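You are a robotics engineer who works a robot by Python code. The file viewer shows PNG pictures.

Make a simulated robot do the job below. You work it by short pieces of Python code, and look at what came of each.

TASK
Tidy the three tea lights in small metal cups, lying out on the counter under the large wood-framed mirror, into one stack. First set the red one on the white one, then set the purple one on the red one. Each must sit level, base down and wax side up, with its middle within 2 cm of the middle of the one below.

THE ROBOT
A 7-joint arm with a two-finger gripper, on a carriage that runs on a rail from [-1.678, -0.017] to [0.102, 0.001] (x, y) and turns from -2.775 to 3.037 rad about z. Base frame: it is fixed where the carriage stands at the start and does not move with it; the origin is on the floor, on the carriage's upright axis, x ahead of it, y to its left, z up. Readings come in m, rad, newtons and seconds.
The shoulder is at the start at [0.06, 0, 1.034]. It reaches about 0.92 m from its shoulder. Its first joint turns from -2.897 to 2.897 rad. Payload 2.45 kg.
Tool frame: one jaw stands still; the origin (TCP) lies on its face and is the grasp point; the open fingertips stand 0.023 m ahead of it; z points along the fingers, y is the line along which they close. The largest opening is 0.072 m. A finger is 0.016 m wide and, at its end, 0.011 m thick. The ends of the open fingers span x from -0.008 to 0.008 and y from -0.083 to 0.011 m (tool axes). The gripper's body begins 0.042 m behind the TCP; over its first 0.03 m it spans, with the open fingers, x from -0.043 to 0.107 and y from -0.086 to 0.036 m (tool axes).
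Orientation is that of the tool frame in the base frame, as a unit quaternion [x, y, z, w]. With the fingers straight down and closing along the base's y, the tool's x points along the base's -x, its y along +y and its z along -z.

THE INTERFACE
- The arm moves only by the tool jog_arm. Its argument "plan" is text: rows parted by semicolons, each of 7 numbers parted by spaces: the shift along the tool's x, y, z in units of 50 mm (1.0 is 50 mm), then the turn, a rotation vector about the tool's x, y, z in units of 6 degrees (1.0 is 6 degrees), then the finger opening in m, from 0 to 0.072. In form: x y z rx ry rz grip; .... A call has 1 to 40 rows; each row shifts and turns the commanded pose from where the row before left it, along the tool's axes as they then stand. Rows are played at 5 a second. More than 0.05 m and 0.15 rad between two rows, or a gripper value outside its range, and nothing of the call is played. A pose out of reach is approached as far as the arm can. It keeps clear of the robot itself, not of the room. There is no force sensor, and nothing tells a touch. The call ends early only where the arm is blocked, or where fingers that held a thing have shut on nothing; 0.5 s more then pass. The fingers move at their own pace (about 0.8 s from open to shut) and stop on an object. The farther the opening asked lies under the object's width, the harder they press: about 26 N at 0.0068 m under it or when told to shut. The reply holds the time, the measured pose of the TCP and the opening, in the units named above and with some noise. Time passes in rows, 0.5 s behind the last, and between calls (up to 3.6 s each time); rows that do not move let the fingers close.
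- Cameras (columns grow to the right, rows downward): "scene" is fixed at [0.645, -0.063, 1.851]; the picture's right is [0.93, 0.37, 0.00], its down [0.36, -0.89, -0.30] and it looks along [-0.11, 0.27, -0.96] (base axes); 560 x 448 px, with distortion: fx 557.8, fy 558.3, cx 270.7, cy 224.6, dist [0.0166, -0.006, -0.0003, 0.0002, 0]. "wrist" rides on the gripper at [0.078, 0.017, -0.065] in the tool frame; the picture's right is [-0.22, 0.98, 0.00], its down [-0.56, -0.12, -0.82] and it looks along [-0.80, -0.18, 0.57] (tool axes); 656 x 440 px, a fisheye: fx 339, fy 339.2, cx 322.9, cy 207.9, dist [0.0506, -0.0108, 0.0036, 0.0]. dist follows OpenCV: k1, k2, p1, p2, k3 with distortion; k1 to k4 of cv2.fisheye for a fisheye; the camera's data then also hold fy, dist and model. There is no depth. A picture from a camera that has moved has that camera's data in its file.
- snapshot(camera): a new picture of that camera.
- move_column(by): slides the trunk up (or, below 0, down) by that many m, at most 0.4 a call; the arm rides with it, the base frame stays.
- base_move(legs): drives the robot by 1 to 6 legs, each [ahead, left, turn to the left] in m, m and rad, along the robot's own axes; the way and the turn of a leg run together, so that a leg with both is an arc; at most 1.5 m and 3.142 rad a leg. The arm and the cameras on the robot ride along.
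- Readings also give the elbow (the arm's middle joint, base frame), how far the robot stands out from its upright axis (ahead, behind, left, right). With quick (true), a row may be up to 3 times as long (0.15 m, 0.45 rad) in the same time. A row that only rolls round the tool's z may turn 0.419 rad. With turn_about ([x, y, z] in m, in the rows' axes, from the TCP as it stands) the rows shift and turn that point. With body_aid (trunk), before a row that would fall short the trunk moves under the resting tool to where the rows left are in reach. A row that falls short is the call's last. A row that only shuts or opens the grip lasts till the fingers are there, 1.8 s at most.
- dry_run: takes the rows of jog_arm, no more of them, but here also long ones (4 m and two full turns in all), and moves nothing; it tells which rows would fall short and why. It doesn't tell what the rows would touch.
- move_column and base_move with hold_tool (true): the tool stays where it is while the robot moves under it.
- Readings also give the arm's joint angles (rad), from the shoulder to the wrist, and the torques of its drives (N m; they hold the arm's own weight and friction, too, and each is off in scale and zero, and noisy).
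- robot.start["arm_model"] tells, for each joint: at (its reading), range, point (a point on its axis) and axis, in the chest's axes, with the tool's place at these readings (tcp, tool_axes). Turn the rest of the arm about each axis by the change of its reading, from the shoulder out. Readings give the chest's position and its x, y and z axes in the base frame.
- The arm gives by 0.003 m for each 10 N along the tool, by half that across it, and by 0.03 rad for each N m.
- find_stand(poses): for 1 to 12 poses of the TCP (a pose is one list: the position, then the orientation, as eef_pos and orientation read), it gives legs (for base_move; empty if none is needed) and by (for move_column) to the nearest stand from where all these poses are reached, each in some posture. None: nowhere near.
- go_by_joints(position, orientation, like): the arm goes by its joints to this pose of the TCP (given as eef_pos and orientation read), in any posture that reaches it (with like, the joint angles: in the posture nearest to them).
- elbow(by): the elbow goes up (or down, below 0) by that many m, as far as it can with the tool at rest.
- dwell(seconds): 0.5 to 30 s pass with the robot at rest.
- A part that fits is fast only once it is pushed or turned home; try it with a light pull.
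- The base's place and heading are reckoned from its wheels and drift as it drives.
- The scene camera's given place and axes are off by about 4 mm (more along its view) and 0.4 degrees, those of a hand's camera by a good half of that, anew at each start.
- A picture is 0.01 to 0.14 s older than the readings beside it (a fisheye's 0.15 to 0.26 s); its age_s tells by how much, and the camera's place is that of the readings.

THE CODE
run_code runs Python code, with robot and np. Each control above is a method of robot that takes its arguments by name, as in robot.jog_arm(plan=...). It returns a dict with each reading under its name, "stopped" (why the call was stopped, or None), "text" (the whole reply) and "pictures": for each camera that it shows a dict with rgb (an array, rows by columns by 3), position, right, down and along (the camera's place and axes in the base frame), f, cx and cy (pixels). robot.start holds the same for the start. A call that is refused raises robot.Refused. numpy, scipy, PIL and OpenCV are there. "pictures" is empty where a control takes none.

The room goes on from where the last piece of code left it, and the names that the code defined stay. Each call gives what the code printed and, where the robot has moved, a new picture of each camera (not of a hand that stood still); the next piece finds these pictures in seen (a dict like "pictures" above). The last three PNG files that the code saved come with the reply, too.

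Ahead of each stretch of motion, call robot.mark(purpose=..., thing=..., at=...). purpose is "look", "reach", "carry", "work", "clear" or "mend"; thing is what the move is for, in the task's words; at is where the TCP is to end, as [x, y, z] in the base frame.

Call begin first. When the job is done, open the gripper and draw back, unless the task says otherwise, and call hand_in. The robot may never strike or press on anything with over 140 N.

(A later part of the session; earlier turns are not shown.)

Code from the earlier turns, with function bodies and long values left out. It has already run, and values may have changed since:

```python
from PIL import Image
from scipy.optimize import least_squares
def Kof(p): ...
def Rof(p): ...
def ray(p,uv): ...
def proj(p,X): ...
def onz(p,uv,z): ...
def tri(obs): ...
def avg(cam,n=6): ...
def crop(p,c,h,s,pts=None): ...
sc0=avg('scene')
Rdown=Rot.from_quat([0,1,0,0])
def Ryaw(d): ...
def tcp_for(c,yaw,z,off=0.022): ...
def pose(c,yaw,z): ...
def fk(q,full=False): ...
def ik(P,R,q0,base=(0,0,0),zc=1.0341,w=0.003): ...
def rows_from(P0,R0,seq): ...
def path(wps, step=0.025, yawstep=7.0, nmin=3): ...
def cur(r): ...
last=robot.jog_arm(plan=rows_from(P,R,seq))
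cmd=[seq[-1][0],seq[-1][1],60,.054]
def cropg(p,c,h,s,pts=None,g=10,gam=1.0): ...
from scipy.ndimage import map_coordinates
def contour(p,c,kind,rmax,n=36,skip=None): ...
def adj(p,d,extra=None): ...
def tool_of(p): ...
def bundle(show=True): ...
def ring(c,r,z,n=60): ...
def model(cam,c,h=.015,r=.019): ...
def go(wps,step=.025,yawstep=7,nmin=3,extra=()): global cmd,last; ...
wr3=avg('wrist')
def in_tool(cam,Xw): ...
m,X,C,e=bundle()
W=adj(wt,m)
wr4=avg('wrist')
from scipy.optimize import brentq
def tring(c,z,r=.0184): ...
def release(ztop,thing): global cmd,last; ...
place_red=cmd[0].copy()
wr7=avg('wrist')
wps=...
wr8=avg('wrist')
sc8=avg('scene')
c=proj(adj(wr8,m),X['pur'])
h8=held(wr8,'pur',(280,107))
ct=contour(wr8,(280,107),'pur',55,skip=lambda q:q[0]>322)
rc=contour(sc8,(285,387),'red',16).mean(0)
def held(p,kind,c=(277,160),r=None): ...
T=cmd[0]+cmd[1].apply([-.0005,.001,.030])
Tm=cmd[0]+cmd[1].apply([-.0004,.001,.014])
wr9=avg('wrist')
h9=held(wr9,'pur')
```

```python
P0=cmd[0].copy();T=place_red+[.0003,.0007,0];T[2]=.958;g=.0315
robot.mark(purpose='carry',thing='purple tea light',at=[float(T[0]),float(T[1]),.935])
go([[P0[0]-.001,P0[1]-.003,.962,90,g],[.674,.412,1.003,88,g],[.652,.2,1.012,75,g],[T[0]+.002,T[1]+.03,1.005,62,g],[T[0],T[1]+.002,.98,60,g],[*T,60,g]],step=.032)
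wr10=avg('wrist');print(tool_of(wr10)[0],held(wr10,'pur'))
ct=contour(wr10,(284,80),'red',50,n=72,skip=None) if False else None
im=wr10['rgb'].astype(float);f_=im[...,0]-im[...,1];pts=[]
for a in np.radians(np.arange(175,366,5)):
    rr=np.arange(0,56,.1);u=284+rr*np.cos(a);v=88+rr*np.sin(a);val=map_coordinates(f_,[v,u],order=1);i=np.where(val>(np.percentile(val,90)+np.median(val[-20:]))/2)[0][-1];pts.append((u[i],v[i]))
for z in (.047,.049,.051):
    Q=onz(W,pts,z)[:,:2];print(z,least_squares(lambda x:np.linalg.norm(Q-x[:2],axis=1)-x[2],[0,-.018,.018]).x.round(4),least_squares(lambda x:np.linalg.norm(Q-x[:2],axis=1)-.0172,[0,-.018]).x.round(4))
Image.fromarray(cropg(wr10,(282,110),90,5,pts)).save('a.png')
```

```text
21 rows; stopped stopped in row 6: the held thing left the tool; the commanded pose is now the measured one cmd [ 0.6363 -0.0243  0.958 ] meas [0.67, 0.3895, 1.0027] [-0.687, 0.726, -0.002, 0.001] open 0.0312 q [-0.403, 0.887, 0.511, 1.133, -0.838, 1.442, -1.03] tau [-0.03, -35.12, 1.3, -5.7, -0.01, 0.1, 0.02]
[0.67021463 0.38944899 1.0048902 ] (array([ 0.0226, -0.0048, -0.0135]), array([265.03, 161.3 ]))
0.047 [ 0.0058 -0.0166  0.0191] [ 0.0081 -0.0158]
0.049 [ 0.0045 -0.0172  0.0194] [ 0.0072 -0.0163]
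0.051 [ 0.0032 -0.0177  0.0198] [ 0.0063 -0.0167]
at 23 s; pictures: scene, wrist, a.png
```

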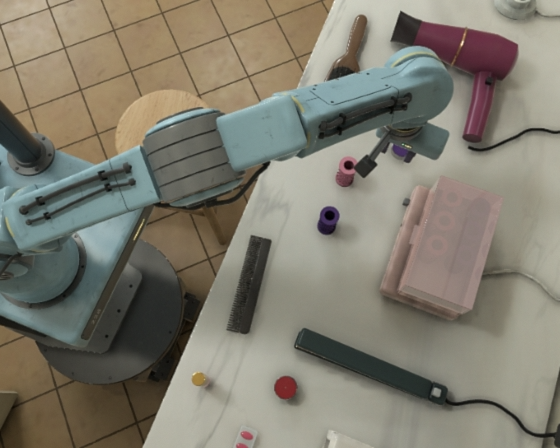

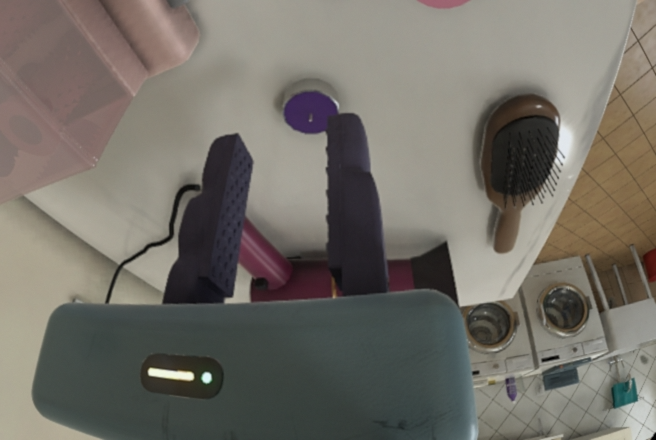

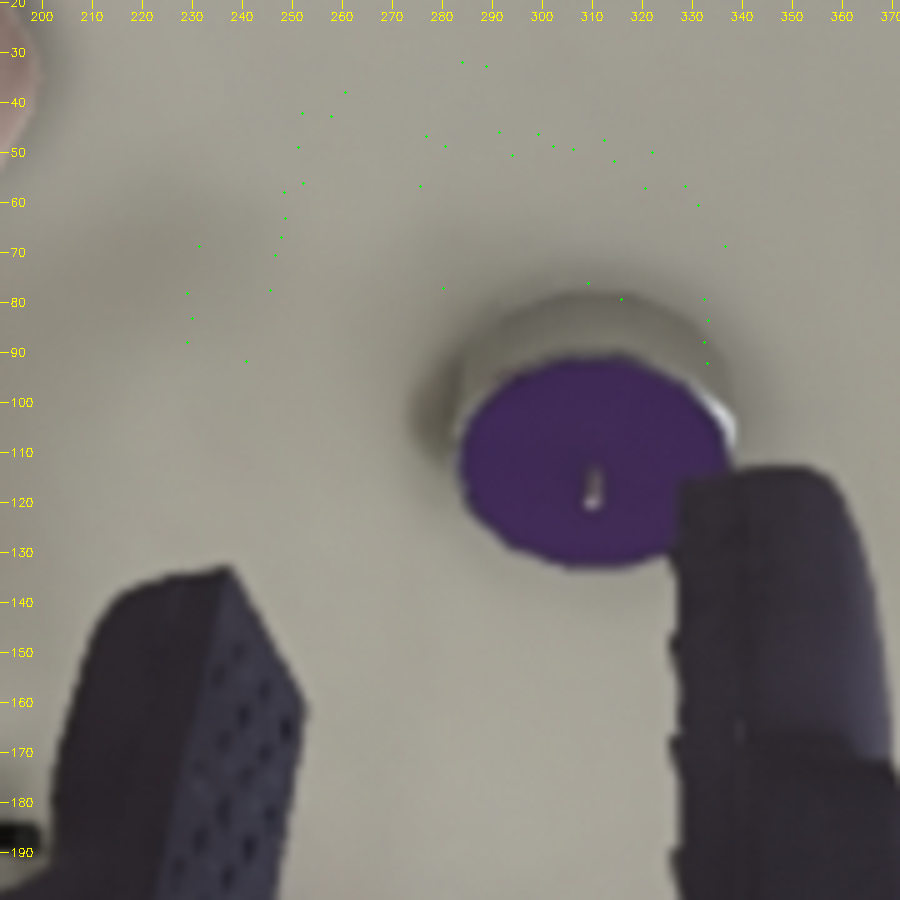

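```python
print(last['text'])
sc10=avg('scene');cam=adj(wr10,m)
ct=contour(wr10,(310,112),'pur',36,n=72,skip=lambda q:q[0]>322 and q[1]>108)
for z in (.892,.8945,.897):
    Q=onz(cam,ct,z)[:,:2];s=least_squares(lambda x:np.linalg.norm(Q-x[:2],axis=1)-x[2],[*Q.mean(0),.017]);print(z,s.x.round(4),s.fun.std().round(5))
    if z==.8945: pur2=s.x[:2]
print('was',tool_of(wr9)[0]+tool_of(wr9)[1].apply(h9[0]))
Image.fromarray(np.hstack([cropg(wr10,(310,108),40,7,model(cam,[*pur2,.8945],.014,.0182)),cropg(sc0,(400,160),70,4),cropg(sc10,(400,160),70,4,proj(C['s'],ring(pur2,.018,.8945,16)))])).save('a.png')
```

```text
time_s: 23.4
eef_pos: [0.67, 0.3895, 1.0027]
orientation: [-0.687, 0.726, -0.002, 0.001]
opening: 0.0312
joint angles: [-0.403, 0.887, 0.511, 1.133, -0.838, 1.442, -1.03]
joint torques: [-0.03, -35.12, 1.3, -5.7, -0.01, 0.1, 0.02]
elbow: [0.4607, 0.1489, 1.2614]
joints allow a turn about the tool's z of: [5.76, -2.094]
trunk travel left (down, up): [-0.516, 0.074]
robot x, y, heading: [0.1011, -0.0013, 0.003]
stands out: [0.651, 1.988, 0.45, 0.219]
chest position: [0.1, 0.0007, 1.0332]
chest axes: [[1.0, 0.0035, -0.0002], [-0.0035, 1.0, -0.0004], [0.0002, 0.0004, 1.0]]
stopped in row 6: the held thing left the tool; the commanded pose is now the measured one
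0.892 [0.6986 0.4484 0.0179] 0.00016
0.8945 [0.6979 0.4465 0.0176] 0.00016
0.897 [0.6973 0.4446 0.0174] 0.00016
was [0.70204486 0.4584595  0.89603317]
at 23 s; pictures: a.png
```

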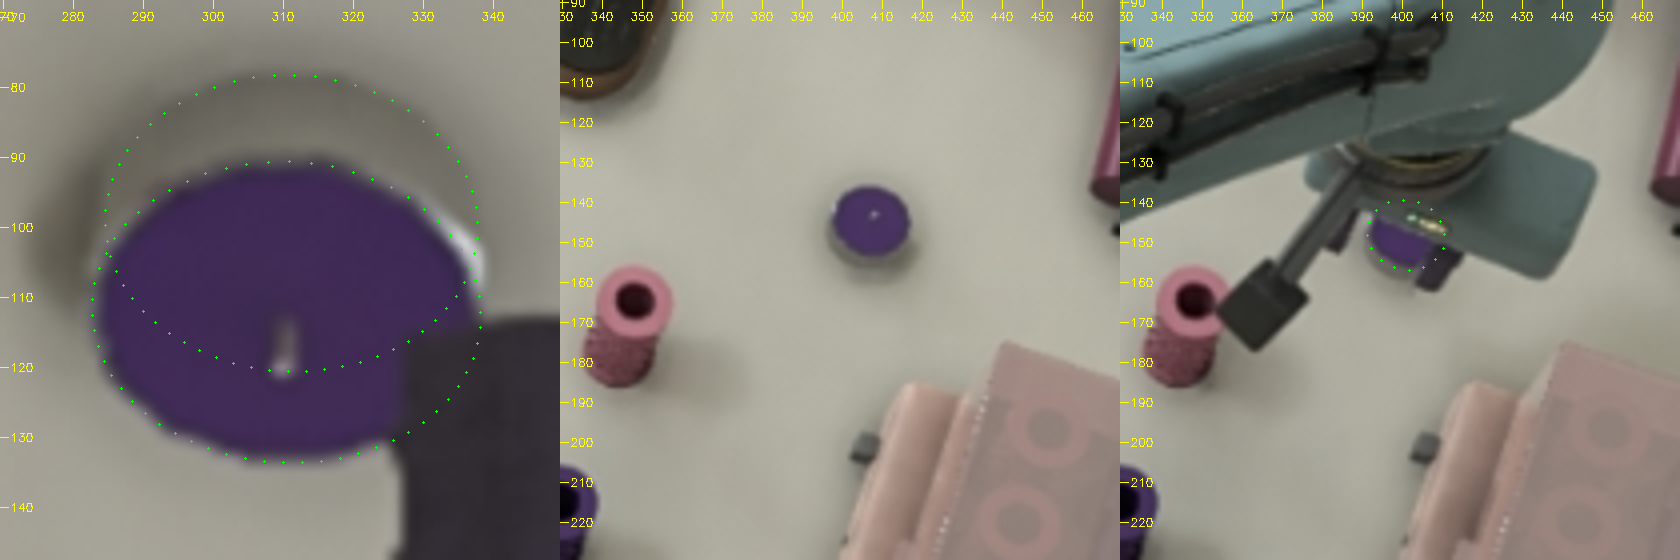

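```python
def phase(cam,ct,z):
    Q=onz(cam,ct,z)[:,:2];s=least_squares(lambda x:np.linalg.norm(Q-x[:2],axis=1)-x[2],[*Q.mean(0),.017]);a=np.arctan2(*(Q-s.x[:2])[:,::-1].T)
    c=np.mean(s.fun*np.exp(14j*a));return np.degrees(np.angle(c))/14,2*abs(c)
ph,amp=phase(cam,ct,.8945);flats=ph+180/14+np.arange(-2,2)*360/14
print(ph,amp,'flat yaws',flats+90)
print('in grip (vertex angle, tool frame): red',phase(W,contour(wr4,(277,160),'red',58,n=112,skip=lambda q:q[0]>322),.012),'purple',phase(W,contour(wr9,(277,160),'pur',58,n=112,skip=lambda q:q[0]>322),.012))
yw=float((flats+90)[np.argmin(abs(flats))]);yw=float(np.clip(yw,80,100))
Pt,Rt=tool_of(wr10);y0=(Rt*Rdown.inv()).as_euler('zyx',degrees=True);print(y0)
cmd=[(Pt+np.array(last['eef_pos']))/2,Ryaw(y0[0]),y0[0],.0315]
pur2=np.array([.698,.446])
T=tcp_for(pur2,yw,.932,off=.0215)
robot.mark(purpose='mend',thing='purple tea light',at=[float(T[0]),float(T[1]),.906])
go([[T[0]-.001,T[1]-.008,.965,yw,.052],[*T,yw,.054]],step=.025)
wr11=avg('wrist');print(tool_of(wr11)[0],tool_of(wr11)[1].as_quat().round(4))
ct=contour(wr11,(279,117),'pur',56,n=112,skip=lambda q:q[0]>322);print(phase(W,ct,.037))
for z in (.035,.037,.039):
    Q=onz(W,ct,z)[:,:2];s=least_squares(lambda x:np.linalg.norm(Q-x[:2],axis=1)-x[2],[0,-.018,.018]);print(z,s.x.round(4))
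Image.fromarray(cropg(wr11,(279,110),70,5,ct)).save('a.png')
```

```text
8.43755581462517 0.00015928074373833175 flat yaws [ 59.86612724  85.58041296 111.29469867 137.00898439]
in grip (vertex angle, tool frame): red (np.float64(1.2540113154381654), np.float64(0.00017936503150428154)) purple (np.float64(-6.543605370018313), np.float64(0.00016491923342168327))
[86.91570442 -0.38621443 -0.26578128]
6 rows; stopped None cmd [0.6766 0.4477 0.932 ] meas [0.6766, 0.4453, 0.9317] [-0.68, 0.733, -0.003, 0.001] open 0.0524 q [-0.524, 1.077, 0.469, 0.937, -0.857, 1.433, -0.977] tau [-0.32, -37.22, 1.07, -5.85, -0.02, 0.09, 0.02]
[0.67550462 0.44655712 0.93161423] [-6.805e-01  7.328e-01 -2.800e-03  3.000e-04]
(np.float64(0.43328008061545037), np.float64(0.00014332608983195225))
0.035 [-0.0015 -0.0195  0.0169]
0.037 [-0.0031 -0.0202  0.0172]
0.039 [-0.0047 -0.0209  0.0176]
at 25 s; pictures: scene, wrist, a.png
```

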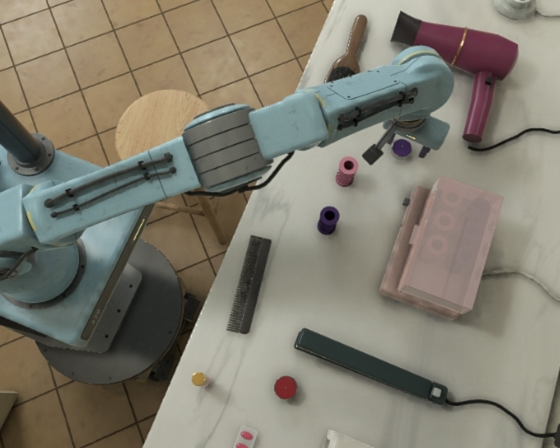

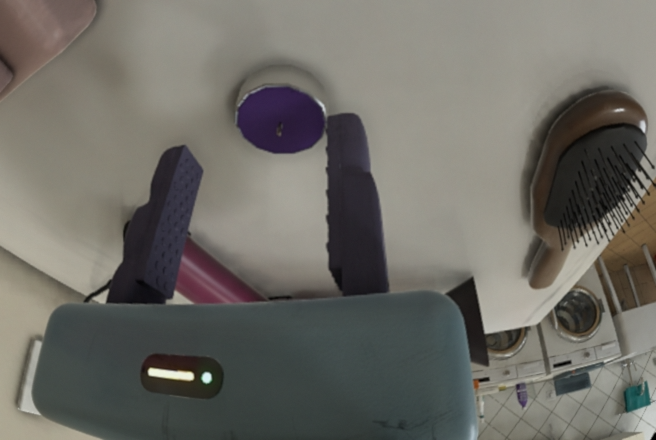

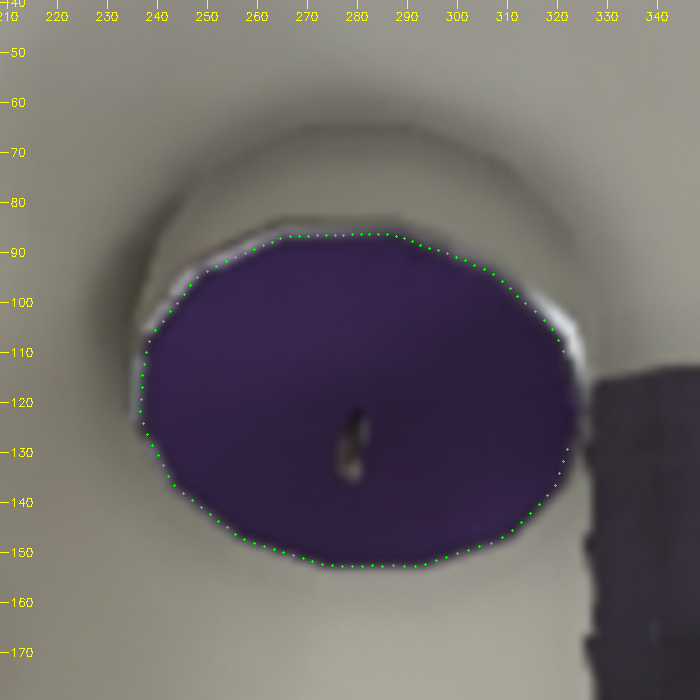

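```python
T=cmd[0]+cmd[1].apply([-.0028,.0003,.0258]);Tm=cmd[0]+cmd[1].apply([-.0022,.0005,.012]);g=.028
robot.mark(purpose='mend',thing='purple tea light',at=[float(v) for v in T])
go([[*Tm,yw,.052],[*T,yw,.048]],step=.013,extra=[(T,Ryaw(yw),g_) for g_ in (.042,.037,.032,g,g)])
zg_pur=T[2]
wr12=avg('wrist');h12=held(wr12,'pur');print(tool_of(wr12)[0],h12)
Image.fromarray(cropg(wr12,(275,150),80,5,gam=.7)).save('a.png')
```

```text
10 rows; stopped None cmd [0.6765 0.4505 0.9062] meas [0.6786, 0.4499, 0.9059] [-0.68, 0.733, -0.004, 0.001] open 0.0358 q [-0.531, 1.117, 0.464, 0.93, -0.852, 1.393, -0.956] tau [-0.35, -37.8, 1.06, -5.49, -0.02, -0.01, 0.04]
[0.67736173 0.45034405 0.90696667] (array([-0.0004, -0.0184,  0.0115]), array([272.99, 159.98]))
at 28 s; pictures: scene, wrist, a.png
```

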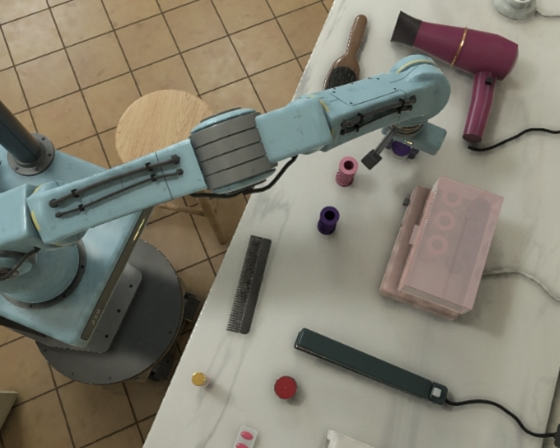

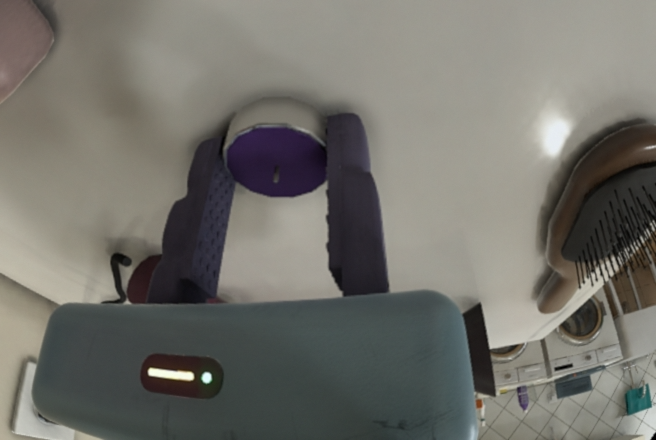

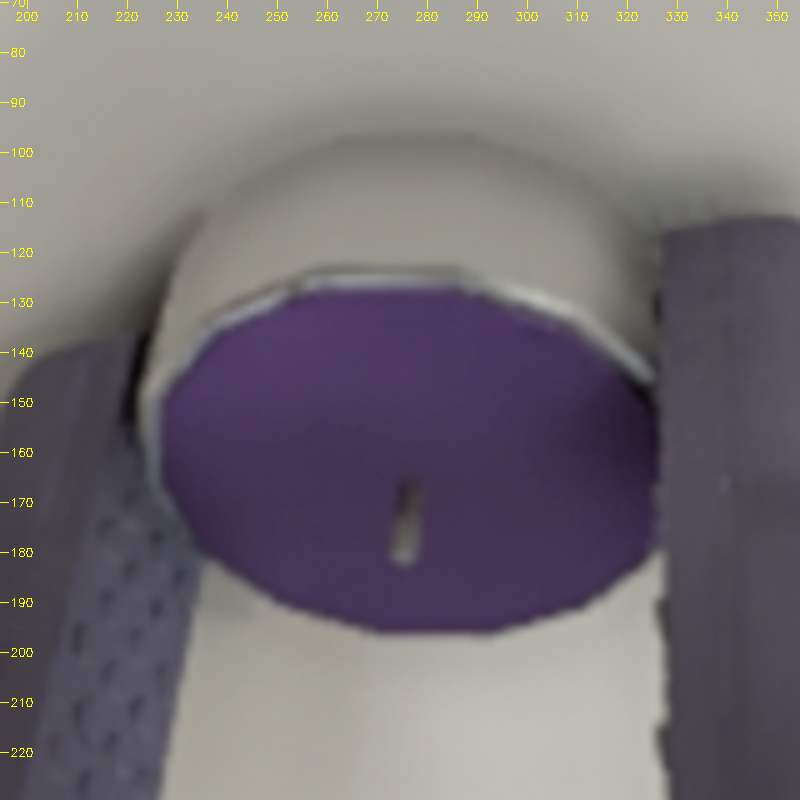

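```python
Tp=place_red+[.0003,.0007,0]
robot.mark(purpose='carry',thing='purple tea light',at=[float(Tp[0]),float(Tp[1]),.935])
P0=cmd[0].copy()
go([[P0[0],P0[1],.936,yw,g]],step=.015)
wr13=avg('wrist');print(tool_of(wr13)[0],held(wr13,'pur'),h12)
```

```text
4 rows; stopped None cmd [0.6765 0.4505 0.936 ] meas [0.6775, 0.4497, 0.9355] [-0.68, 0.733, -0.003, 0.001] open 0.0358 q [-0.534, 1.079, 0.461, 0.916, -0.852, 1.452, -0.991] tau [-0.18, -36.98, 0.96, -5.69, -0.02, 0.01, 0.02]
[0.67723559 0.44925462 0.93805848] (array([-0.0006, -0.0184,  0.0117]), array([273.08, 159.87])) (array([-0.0004, -0.0184,  0.0115]), array([272.99, 159.98]))
at 29 s; pictures: scene, wrist
```

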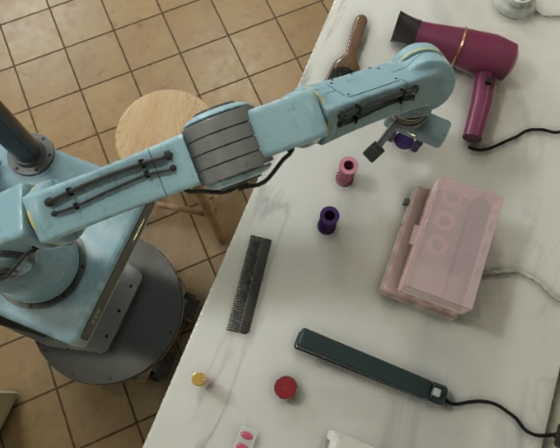

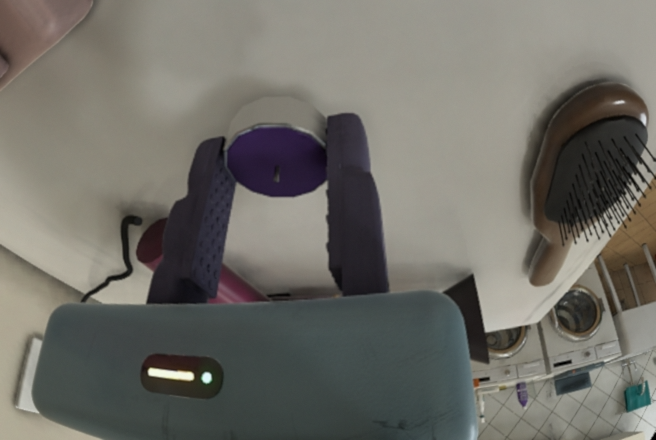

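```python
T=Tp.copy();T[2]=.958
go([[.674,.432,.975,yw-1,g],[.668,.37,.997,82,g],[.659,.22,.998,73,g],[T[0]+.003,T[1]+.035,.997,62,g],[T[0],T[1]+.003,.977,60,g],[*T,60,g]],step=.026)
wr14=avg('wrist');print(tool_of(wr14)[0],held(wr14,'pur'))
if last['stopped'] is None:
    im=wr14['rgb'].astype(float);f_=im[...,0]-im[...,1];pts=[]
    for a in np.radians(np.arange(175,366,5)):
        rr=np.arange(0,56,.1);u=284+rr*np.cos(a);v=88+rr*np.sin(a);val=map_coordinates(f_,[v,u],order=1);i=np.where(val>(np.percentile(val,90)+np.median(val[-20:]))/2)[0][-1];pts.append((u[i],v[i]))
    for z in (.047,.049,.051):
        Q=onz(W,pts,z)[:,:2];print(z,least_squares(lambda x:np.linalg.norm(Q-x[:2],axis=1)-x[2],[0,-.018,.018]).x.round(4),least_squares(lambda x:np.linalg.norm(Q-x[:2],axis=1)-.0172,[0,-.018]).x.round(4))
    Image.fromarray(cropg(wr14,(282,110),90,5,pts)).save('a.png')
```

```text
23 rows; stopped None cmd [ 0.6363 -0.0243  0.958 ] meas [0.6388, -0.0257, 0.9581] [-0.5, 0.866, -0.001, 0.001] open 0.0358 q [0.387, 0.578, 0.447, 1.902, -0.586, 0.86, -1.004] tau [-0.7, -25.09, 0.52, -4.87, -0.05, -0.05, 0.07]
[ 0.63886249 -0.02568984  0.95829841] (array([-0.0006, -0.0187,  0.0116]), array([273.46, 160.11]))
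0.047 [ 0.0037 -0.016   0.0166] [ 0.003  -0.0161]
0.049 [ 0.0024 -0.0165  0.0169] [ 0.002  -0.0166]
0.051 [ 0.0011 -0.0171  0.0172] [ 0.0011 -0.0171]
at 34 s; pictures: scene, wrist, a.png
```

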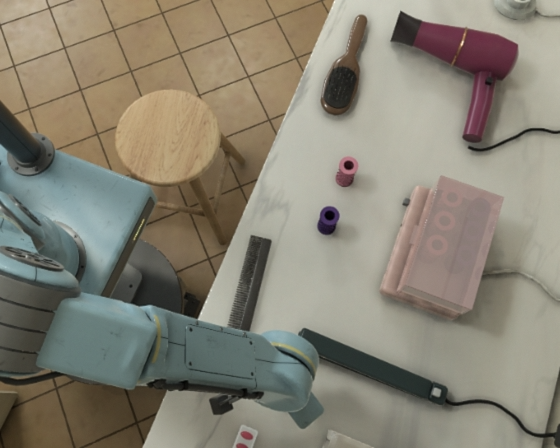

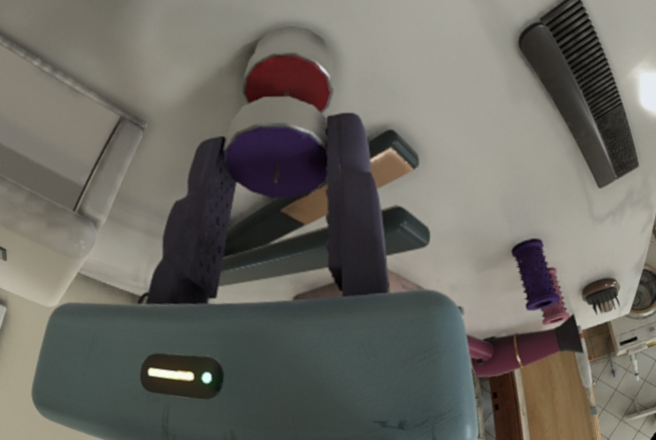

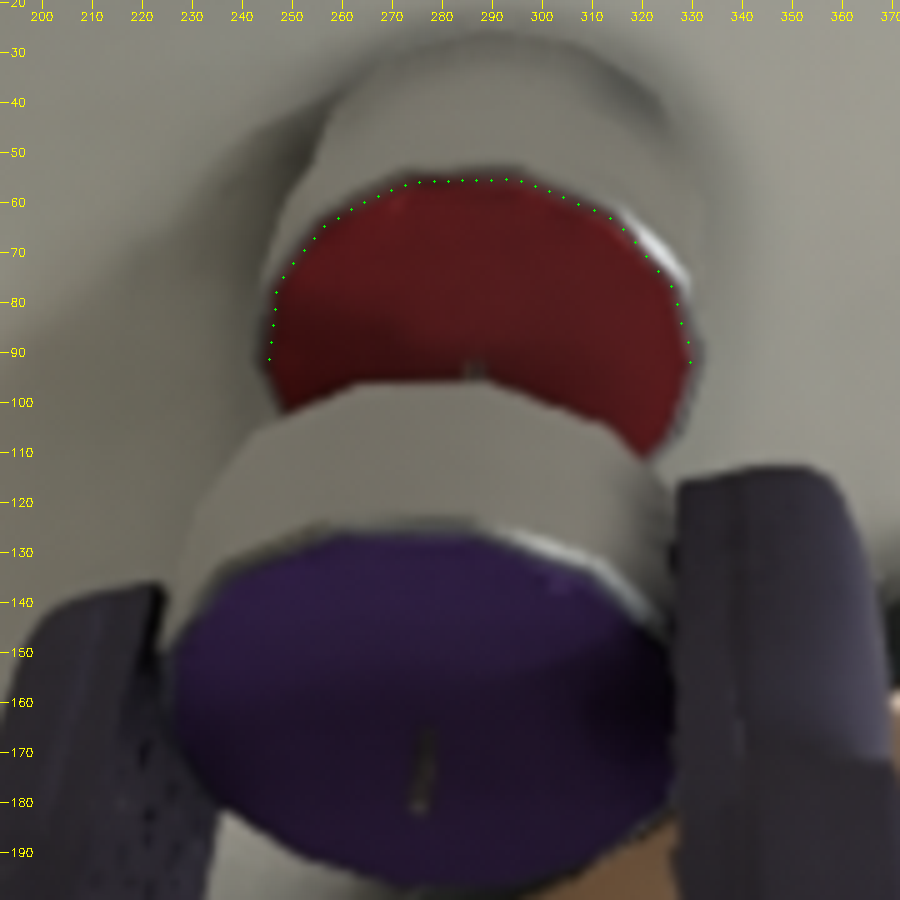

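```python
T=cmd[0]+cmd[1].apply([.0012,.0015,.024])
robot.mark(purpose='carry',thing='purple tea light',at=[float(v) for v in T])
go([[T[0],T[1],T[2]+.008,60,g],[*T,60,g]],step=.008)
wr15=avg('wrist');print(tool_of(wr15)[0],held(wr15,'pur'));hc=h12[0]
Image.fromarray(cropg(wr15,(277,120),85,5,np.vstack([tring(hc,hc[2]+k*.014,.018)[np.r_[0:16,45:60]] for k in (1,2,3)]),gam=.8)).save('a.png')
```

```text
6 rows; stopped None cmd [ 0.6344 -0.0246  0.934 ] meas [0.6362, -0.0263, 0.9326] [-0.5, 0.866, -0.002, 0.002] open 0.0358 q [0.372, 0.613, 0.424, 1.93, -0.595, 0.785, -0.956] tau [-0.45, -25.72, 0.27, -3.9, 0.01, 0.05, 0.09]
[ 0.63609543 -0.02499965  0.93373354] (array([-0.0011, -0.0193,  0.0125]), array([274.04, 160.01]))
at 36 s; pictures: scene, wrist, a.png
```

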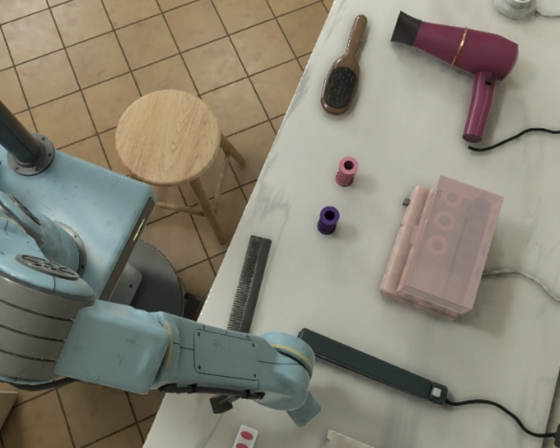

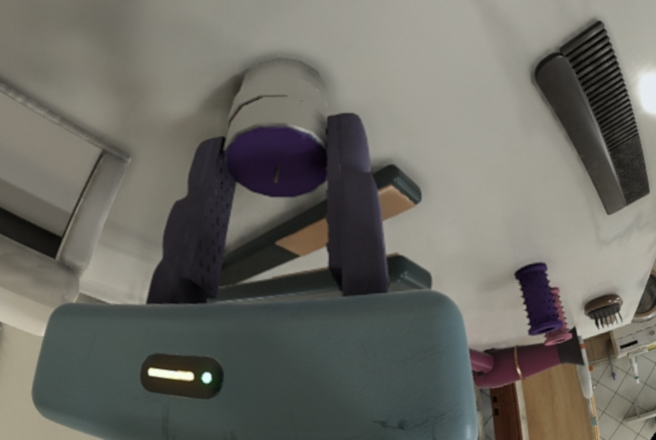

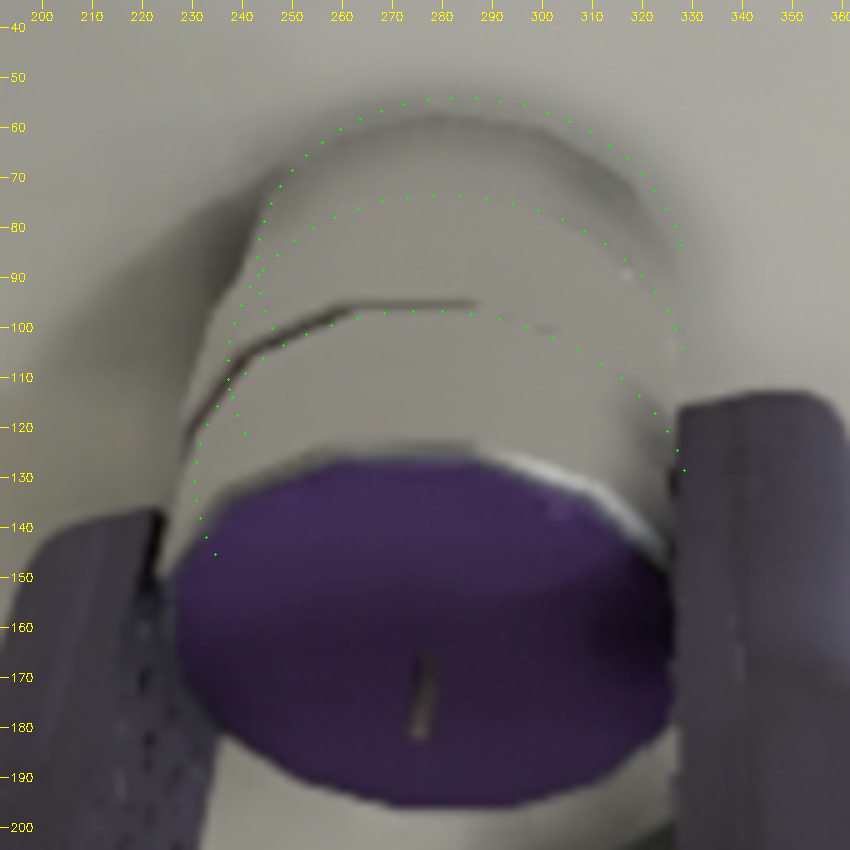

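```python
P=cmd[0].copy();R=cmd[1];y=R.apply([0,1,0]);E=P+.003*y+[0,0,.004]
seq=[(P,R,.035),(P,R,.042),(P,R,.05),(P+.002*y,R,.056),(E,R,.06)]+path([[*E,60,.06],[E[0]-.002,E[1],.975,60,.068],[.605,-.04,1.03,60,.072],[.54,-.09,1.07,60,.072]],step=.03)
robot.mark(purpose='clear',thing='purple tea light',at=[.54,-.09,1.07])
last=robot.jog_arm(plan=rows_from(cmd[0],cmd[1],seq));cmd=[seq[-1][0],R,60,.072];print(last['stopped'],last['eef_pos'],last['opening'])
wr16=avg('wrist');sc16=avg('scene');cam=adj(wr16,m)
pc=contour(sc16,(285,387),'pur',16).mean(0);Pp=onz(C['s'],pc,.9225)
print('purple',Pp,'red',onz(C['s'],rc,.9085),'white',onz(C['s'],(285.8,386.6),.8945))
c=proj(cam,Pp-[0,0,.02])
Image.fromarray(np.hstack([cropg(wr16,c,45,7),cropg(wr16,c,45,7,model(cam,Pp,.042,.018))])).save('a.png')
Image.fromarray(np.hstack([sc0['rgb'],sc16['rgb'],np.clip(np.abs(sc0['rgb'].astype(int)-sc16['rgb'])*3,0,255).astype(np.uint8)])).save('b.png')
```

```text
None [0.5389, -0.0905, 1.0701] 0.0696
purple [ 0.65268777 -0.03462369  0.9225    ] red [ 0.65340808 -0.034602    0.9085    ] white [ 0.65438439 -0.03302348  0.8945    ]
at 39 s; pictures: scene, wrist, a.png, b.png
```

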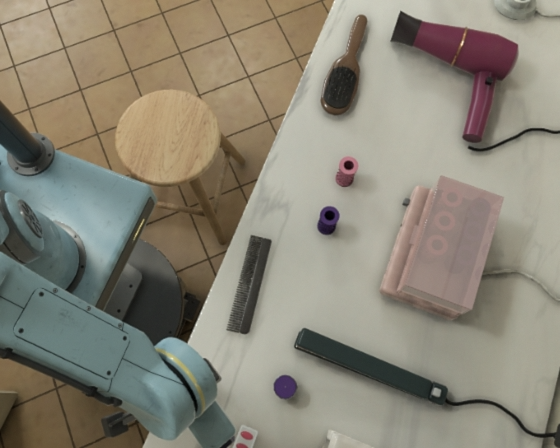

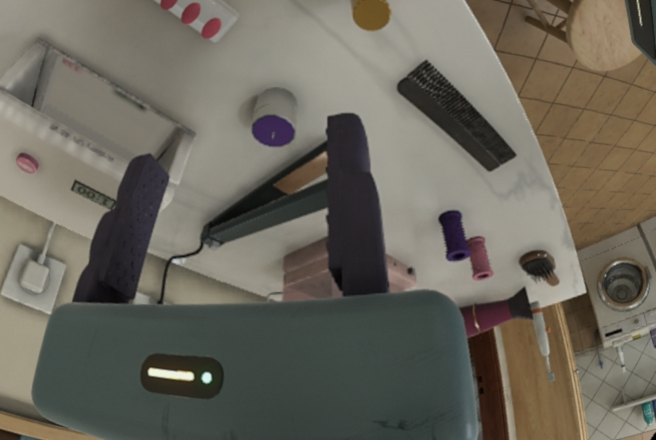

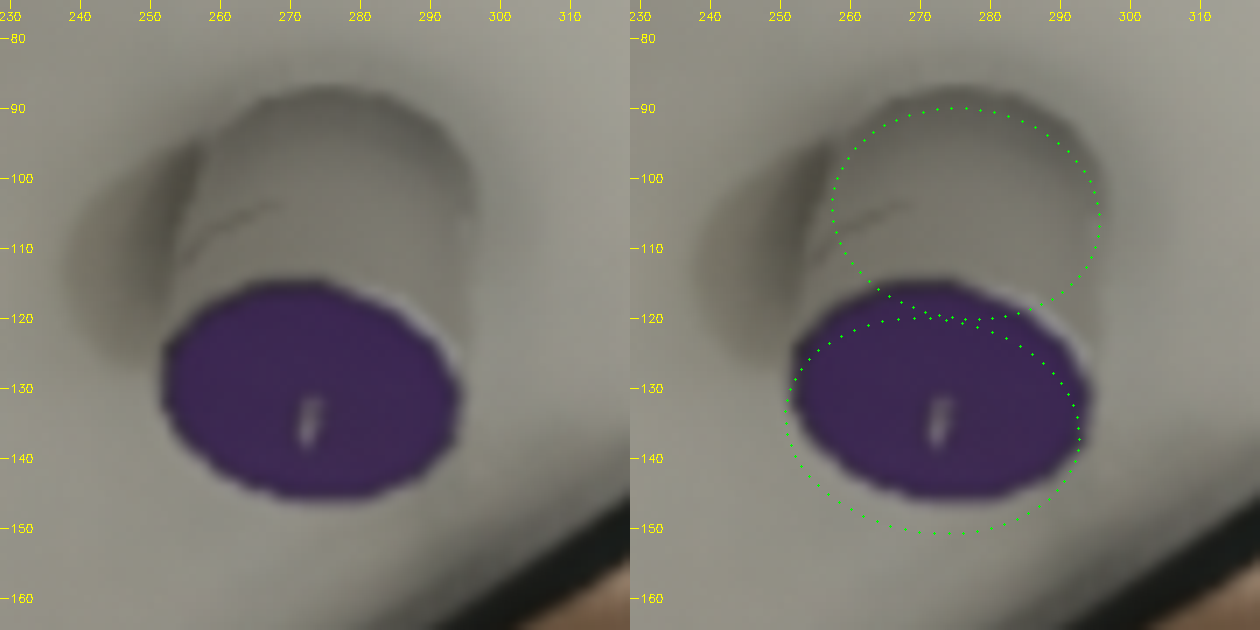

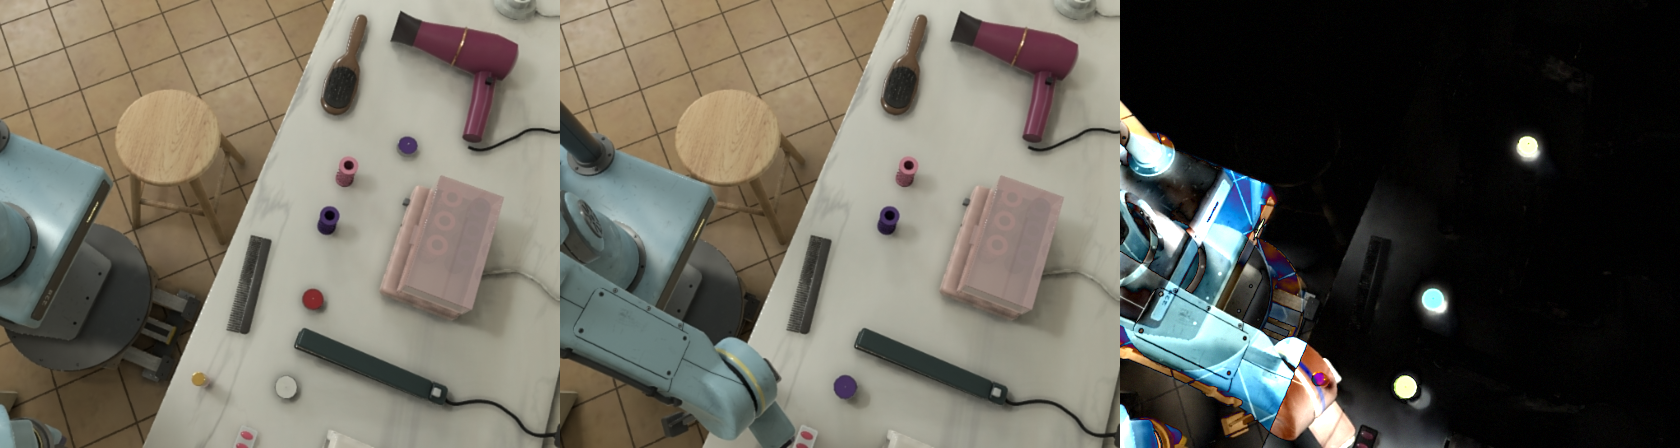

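Request:
hand_in()

```text
Handed in.
```

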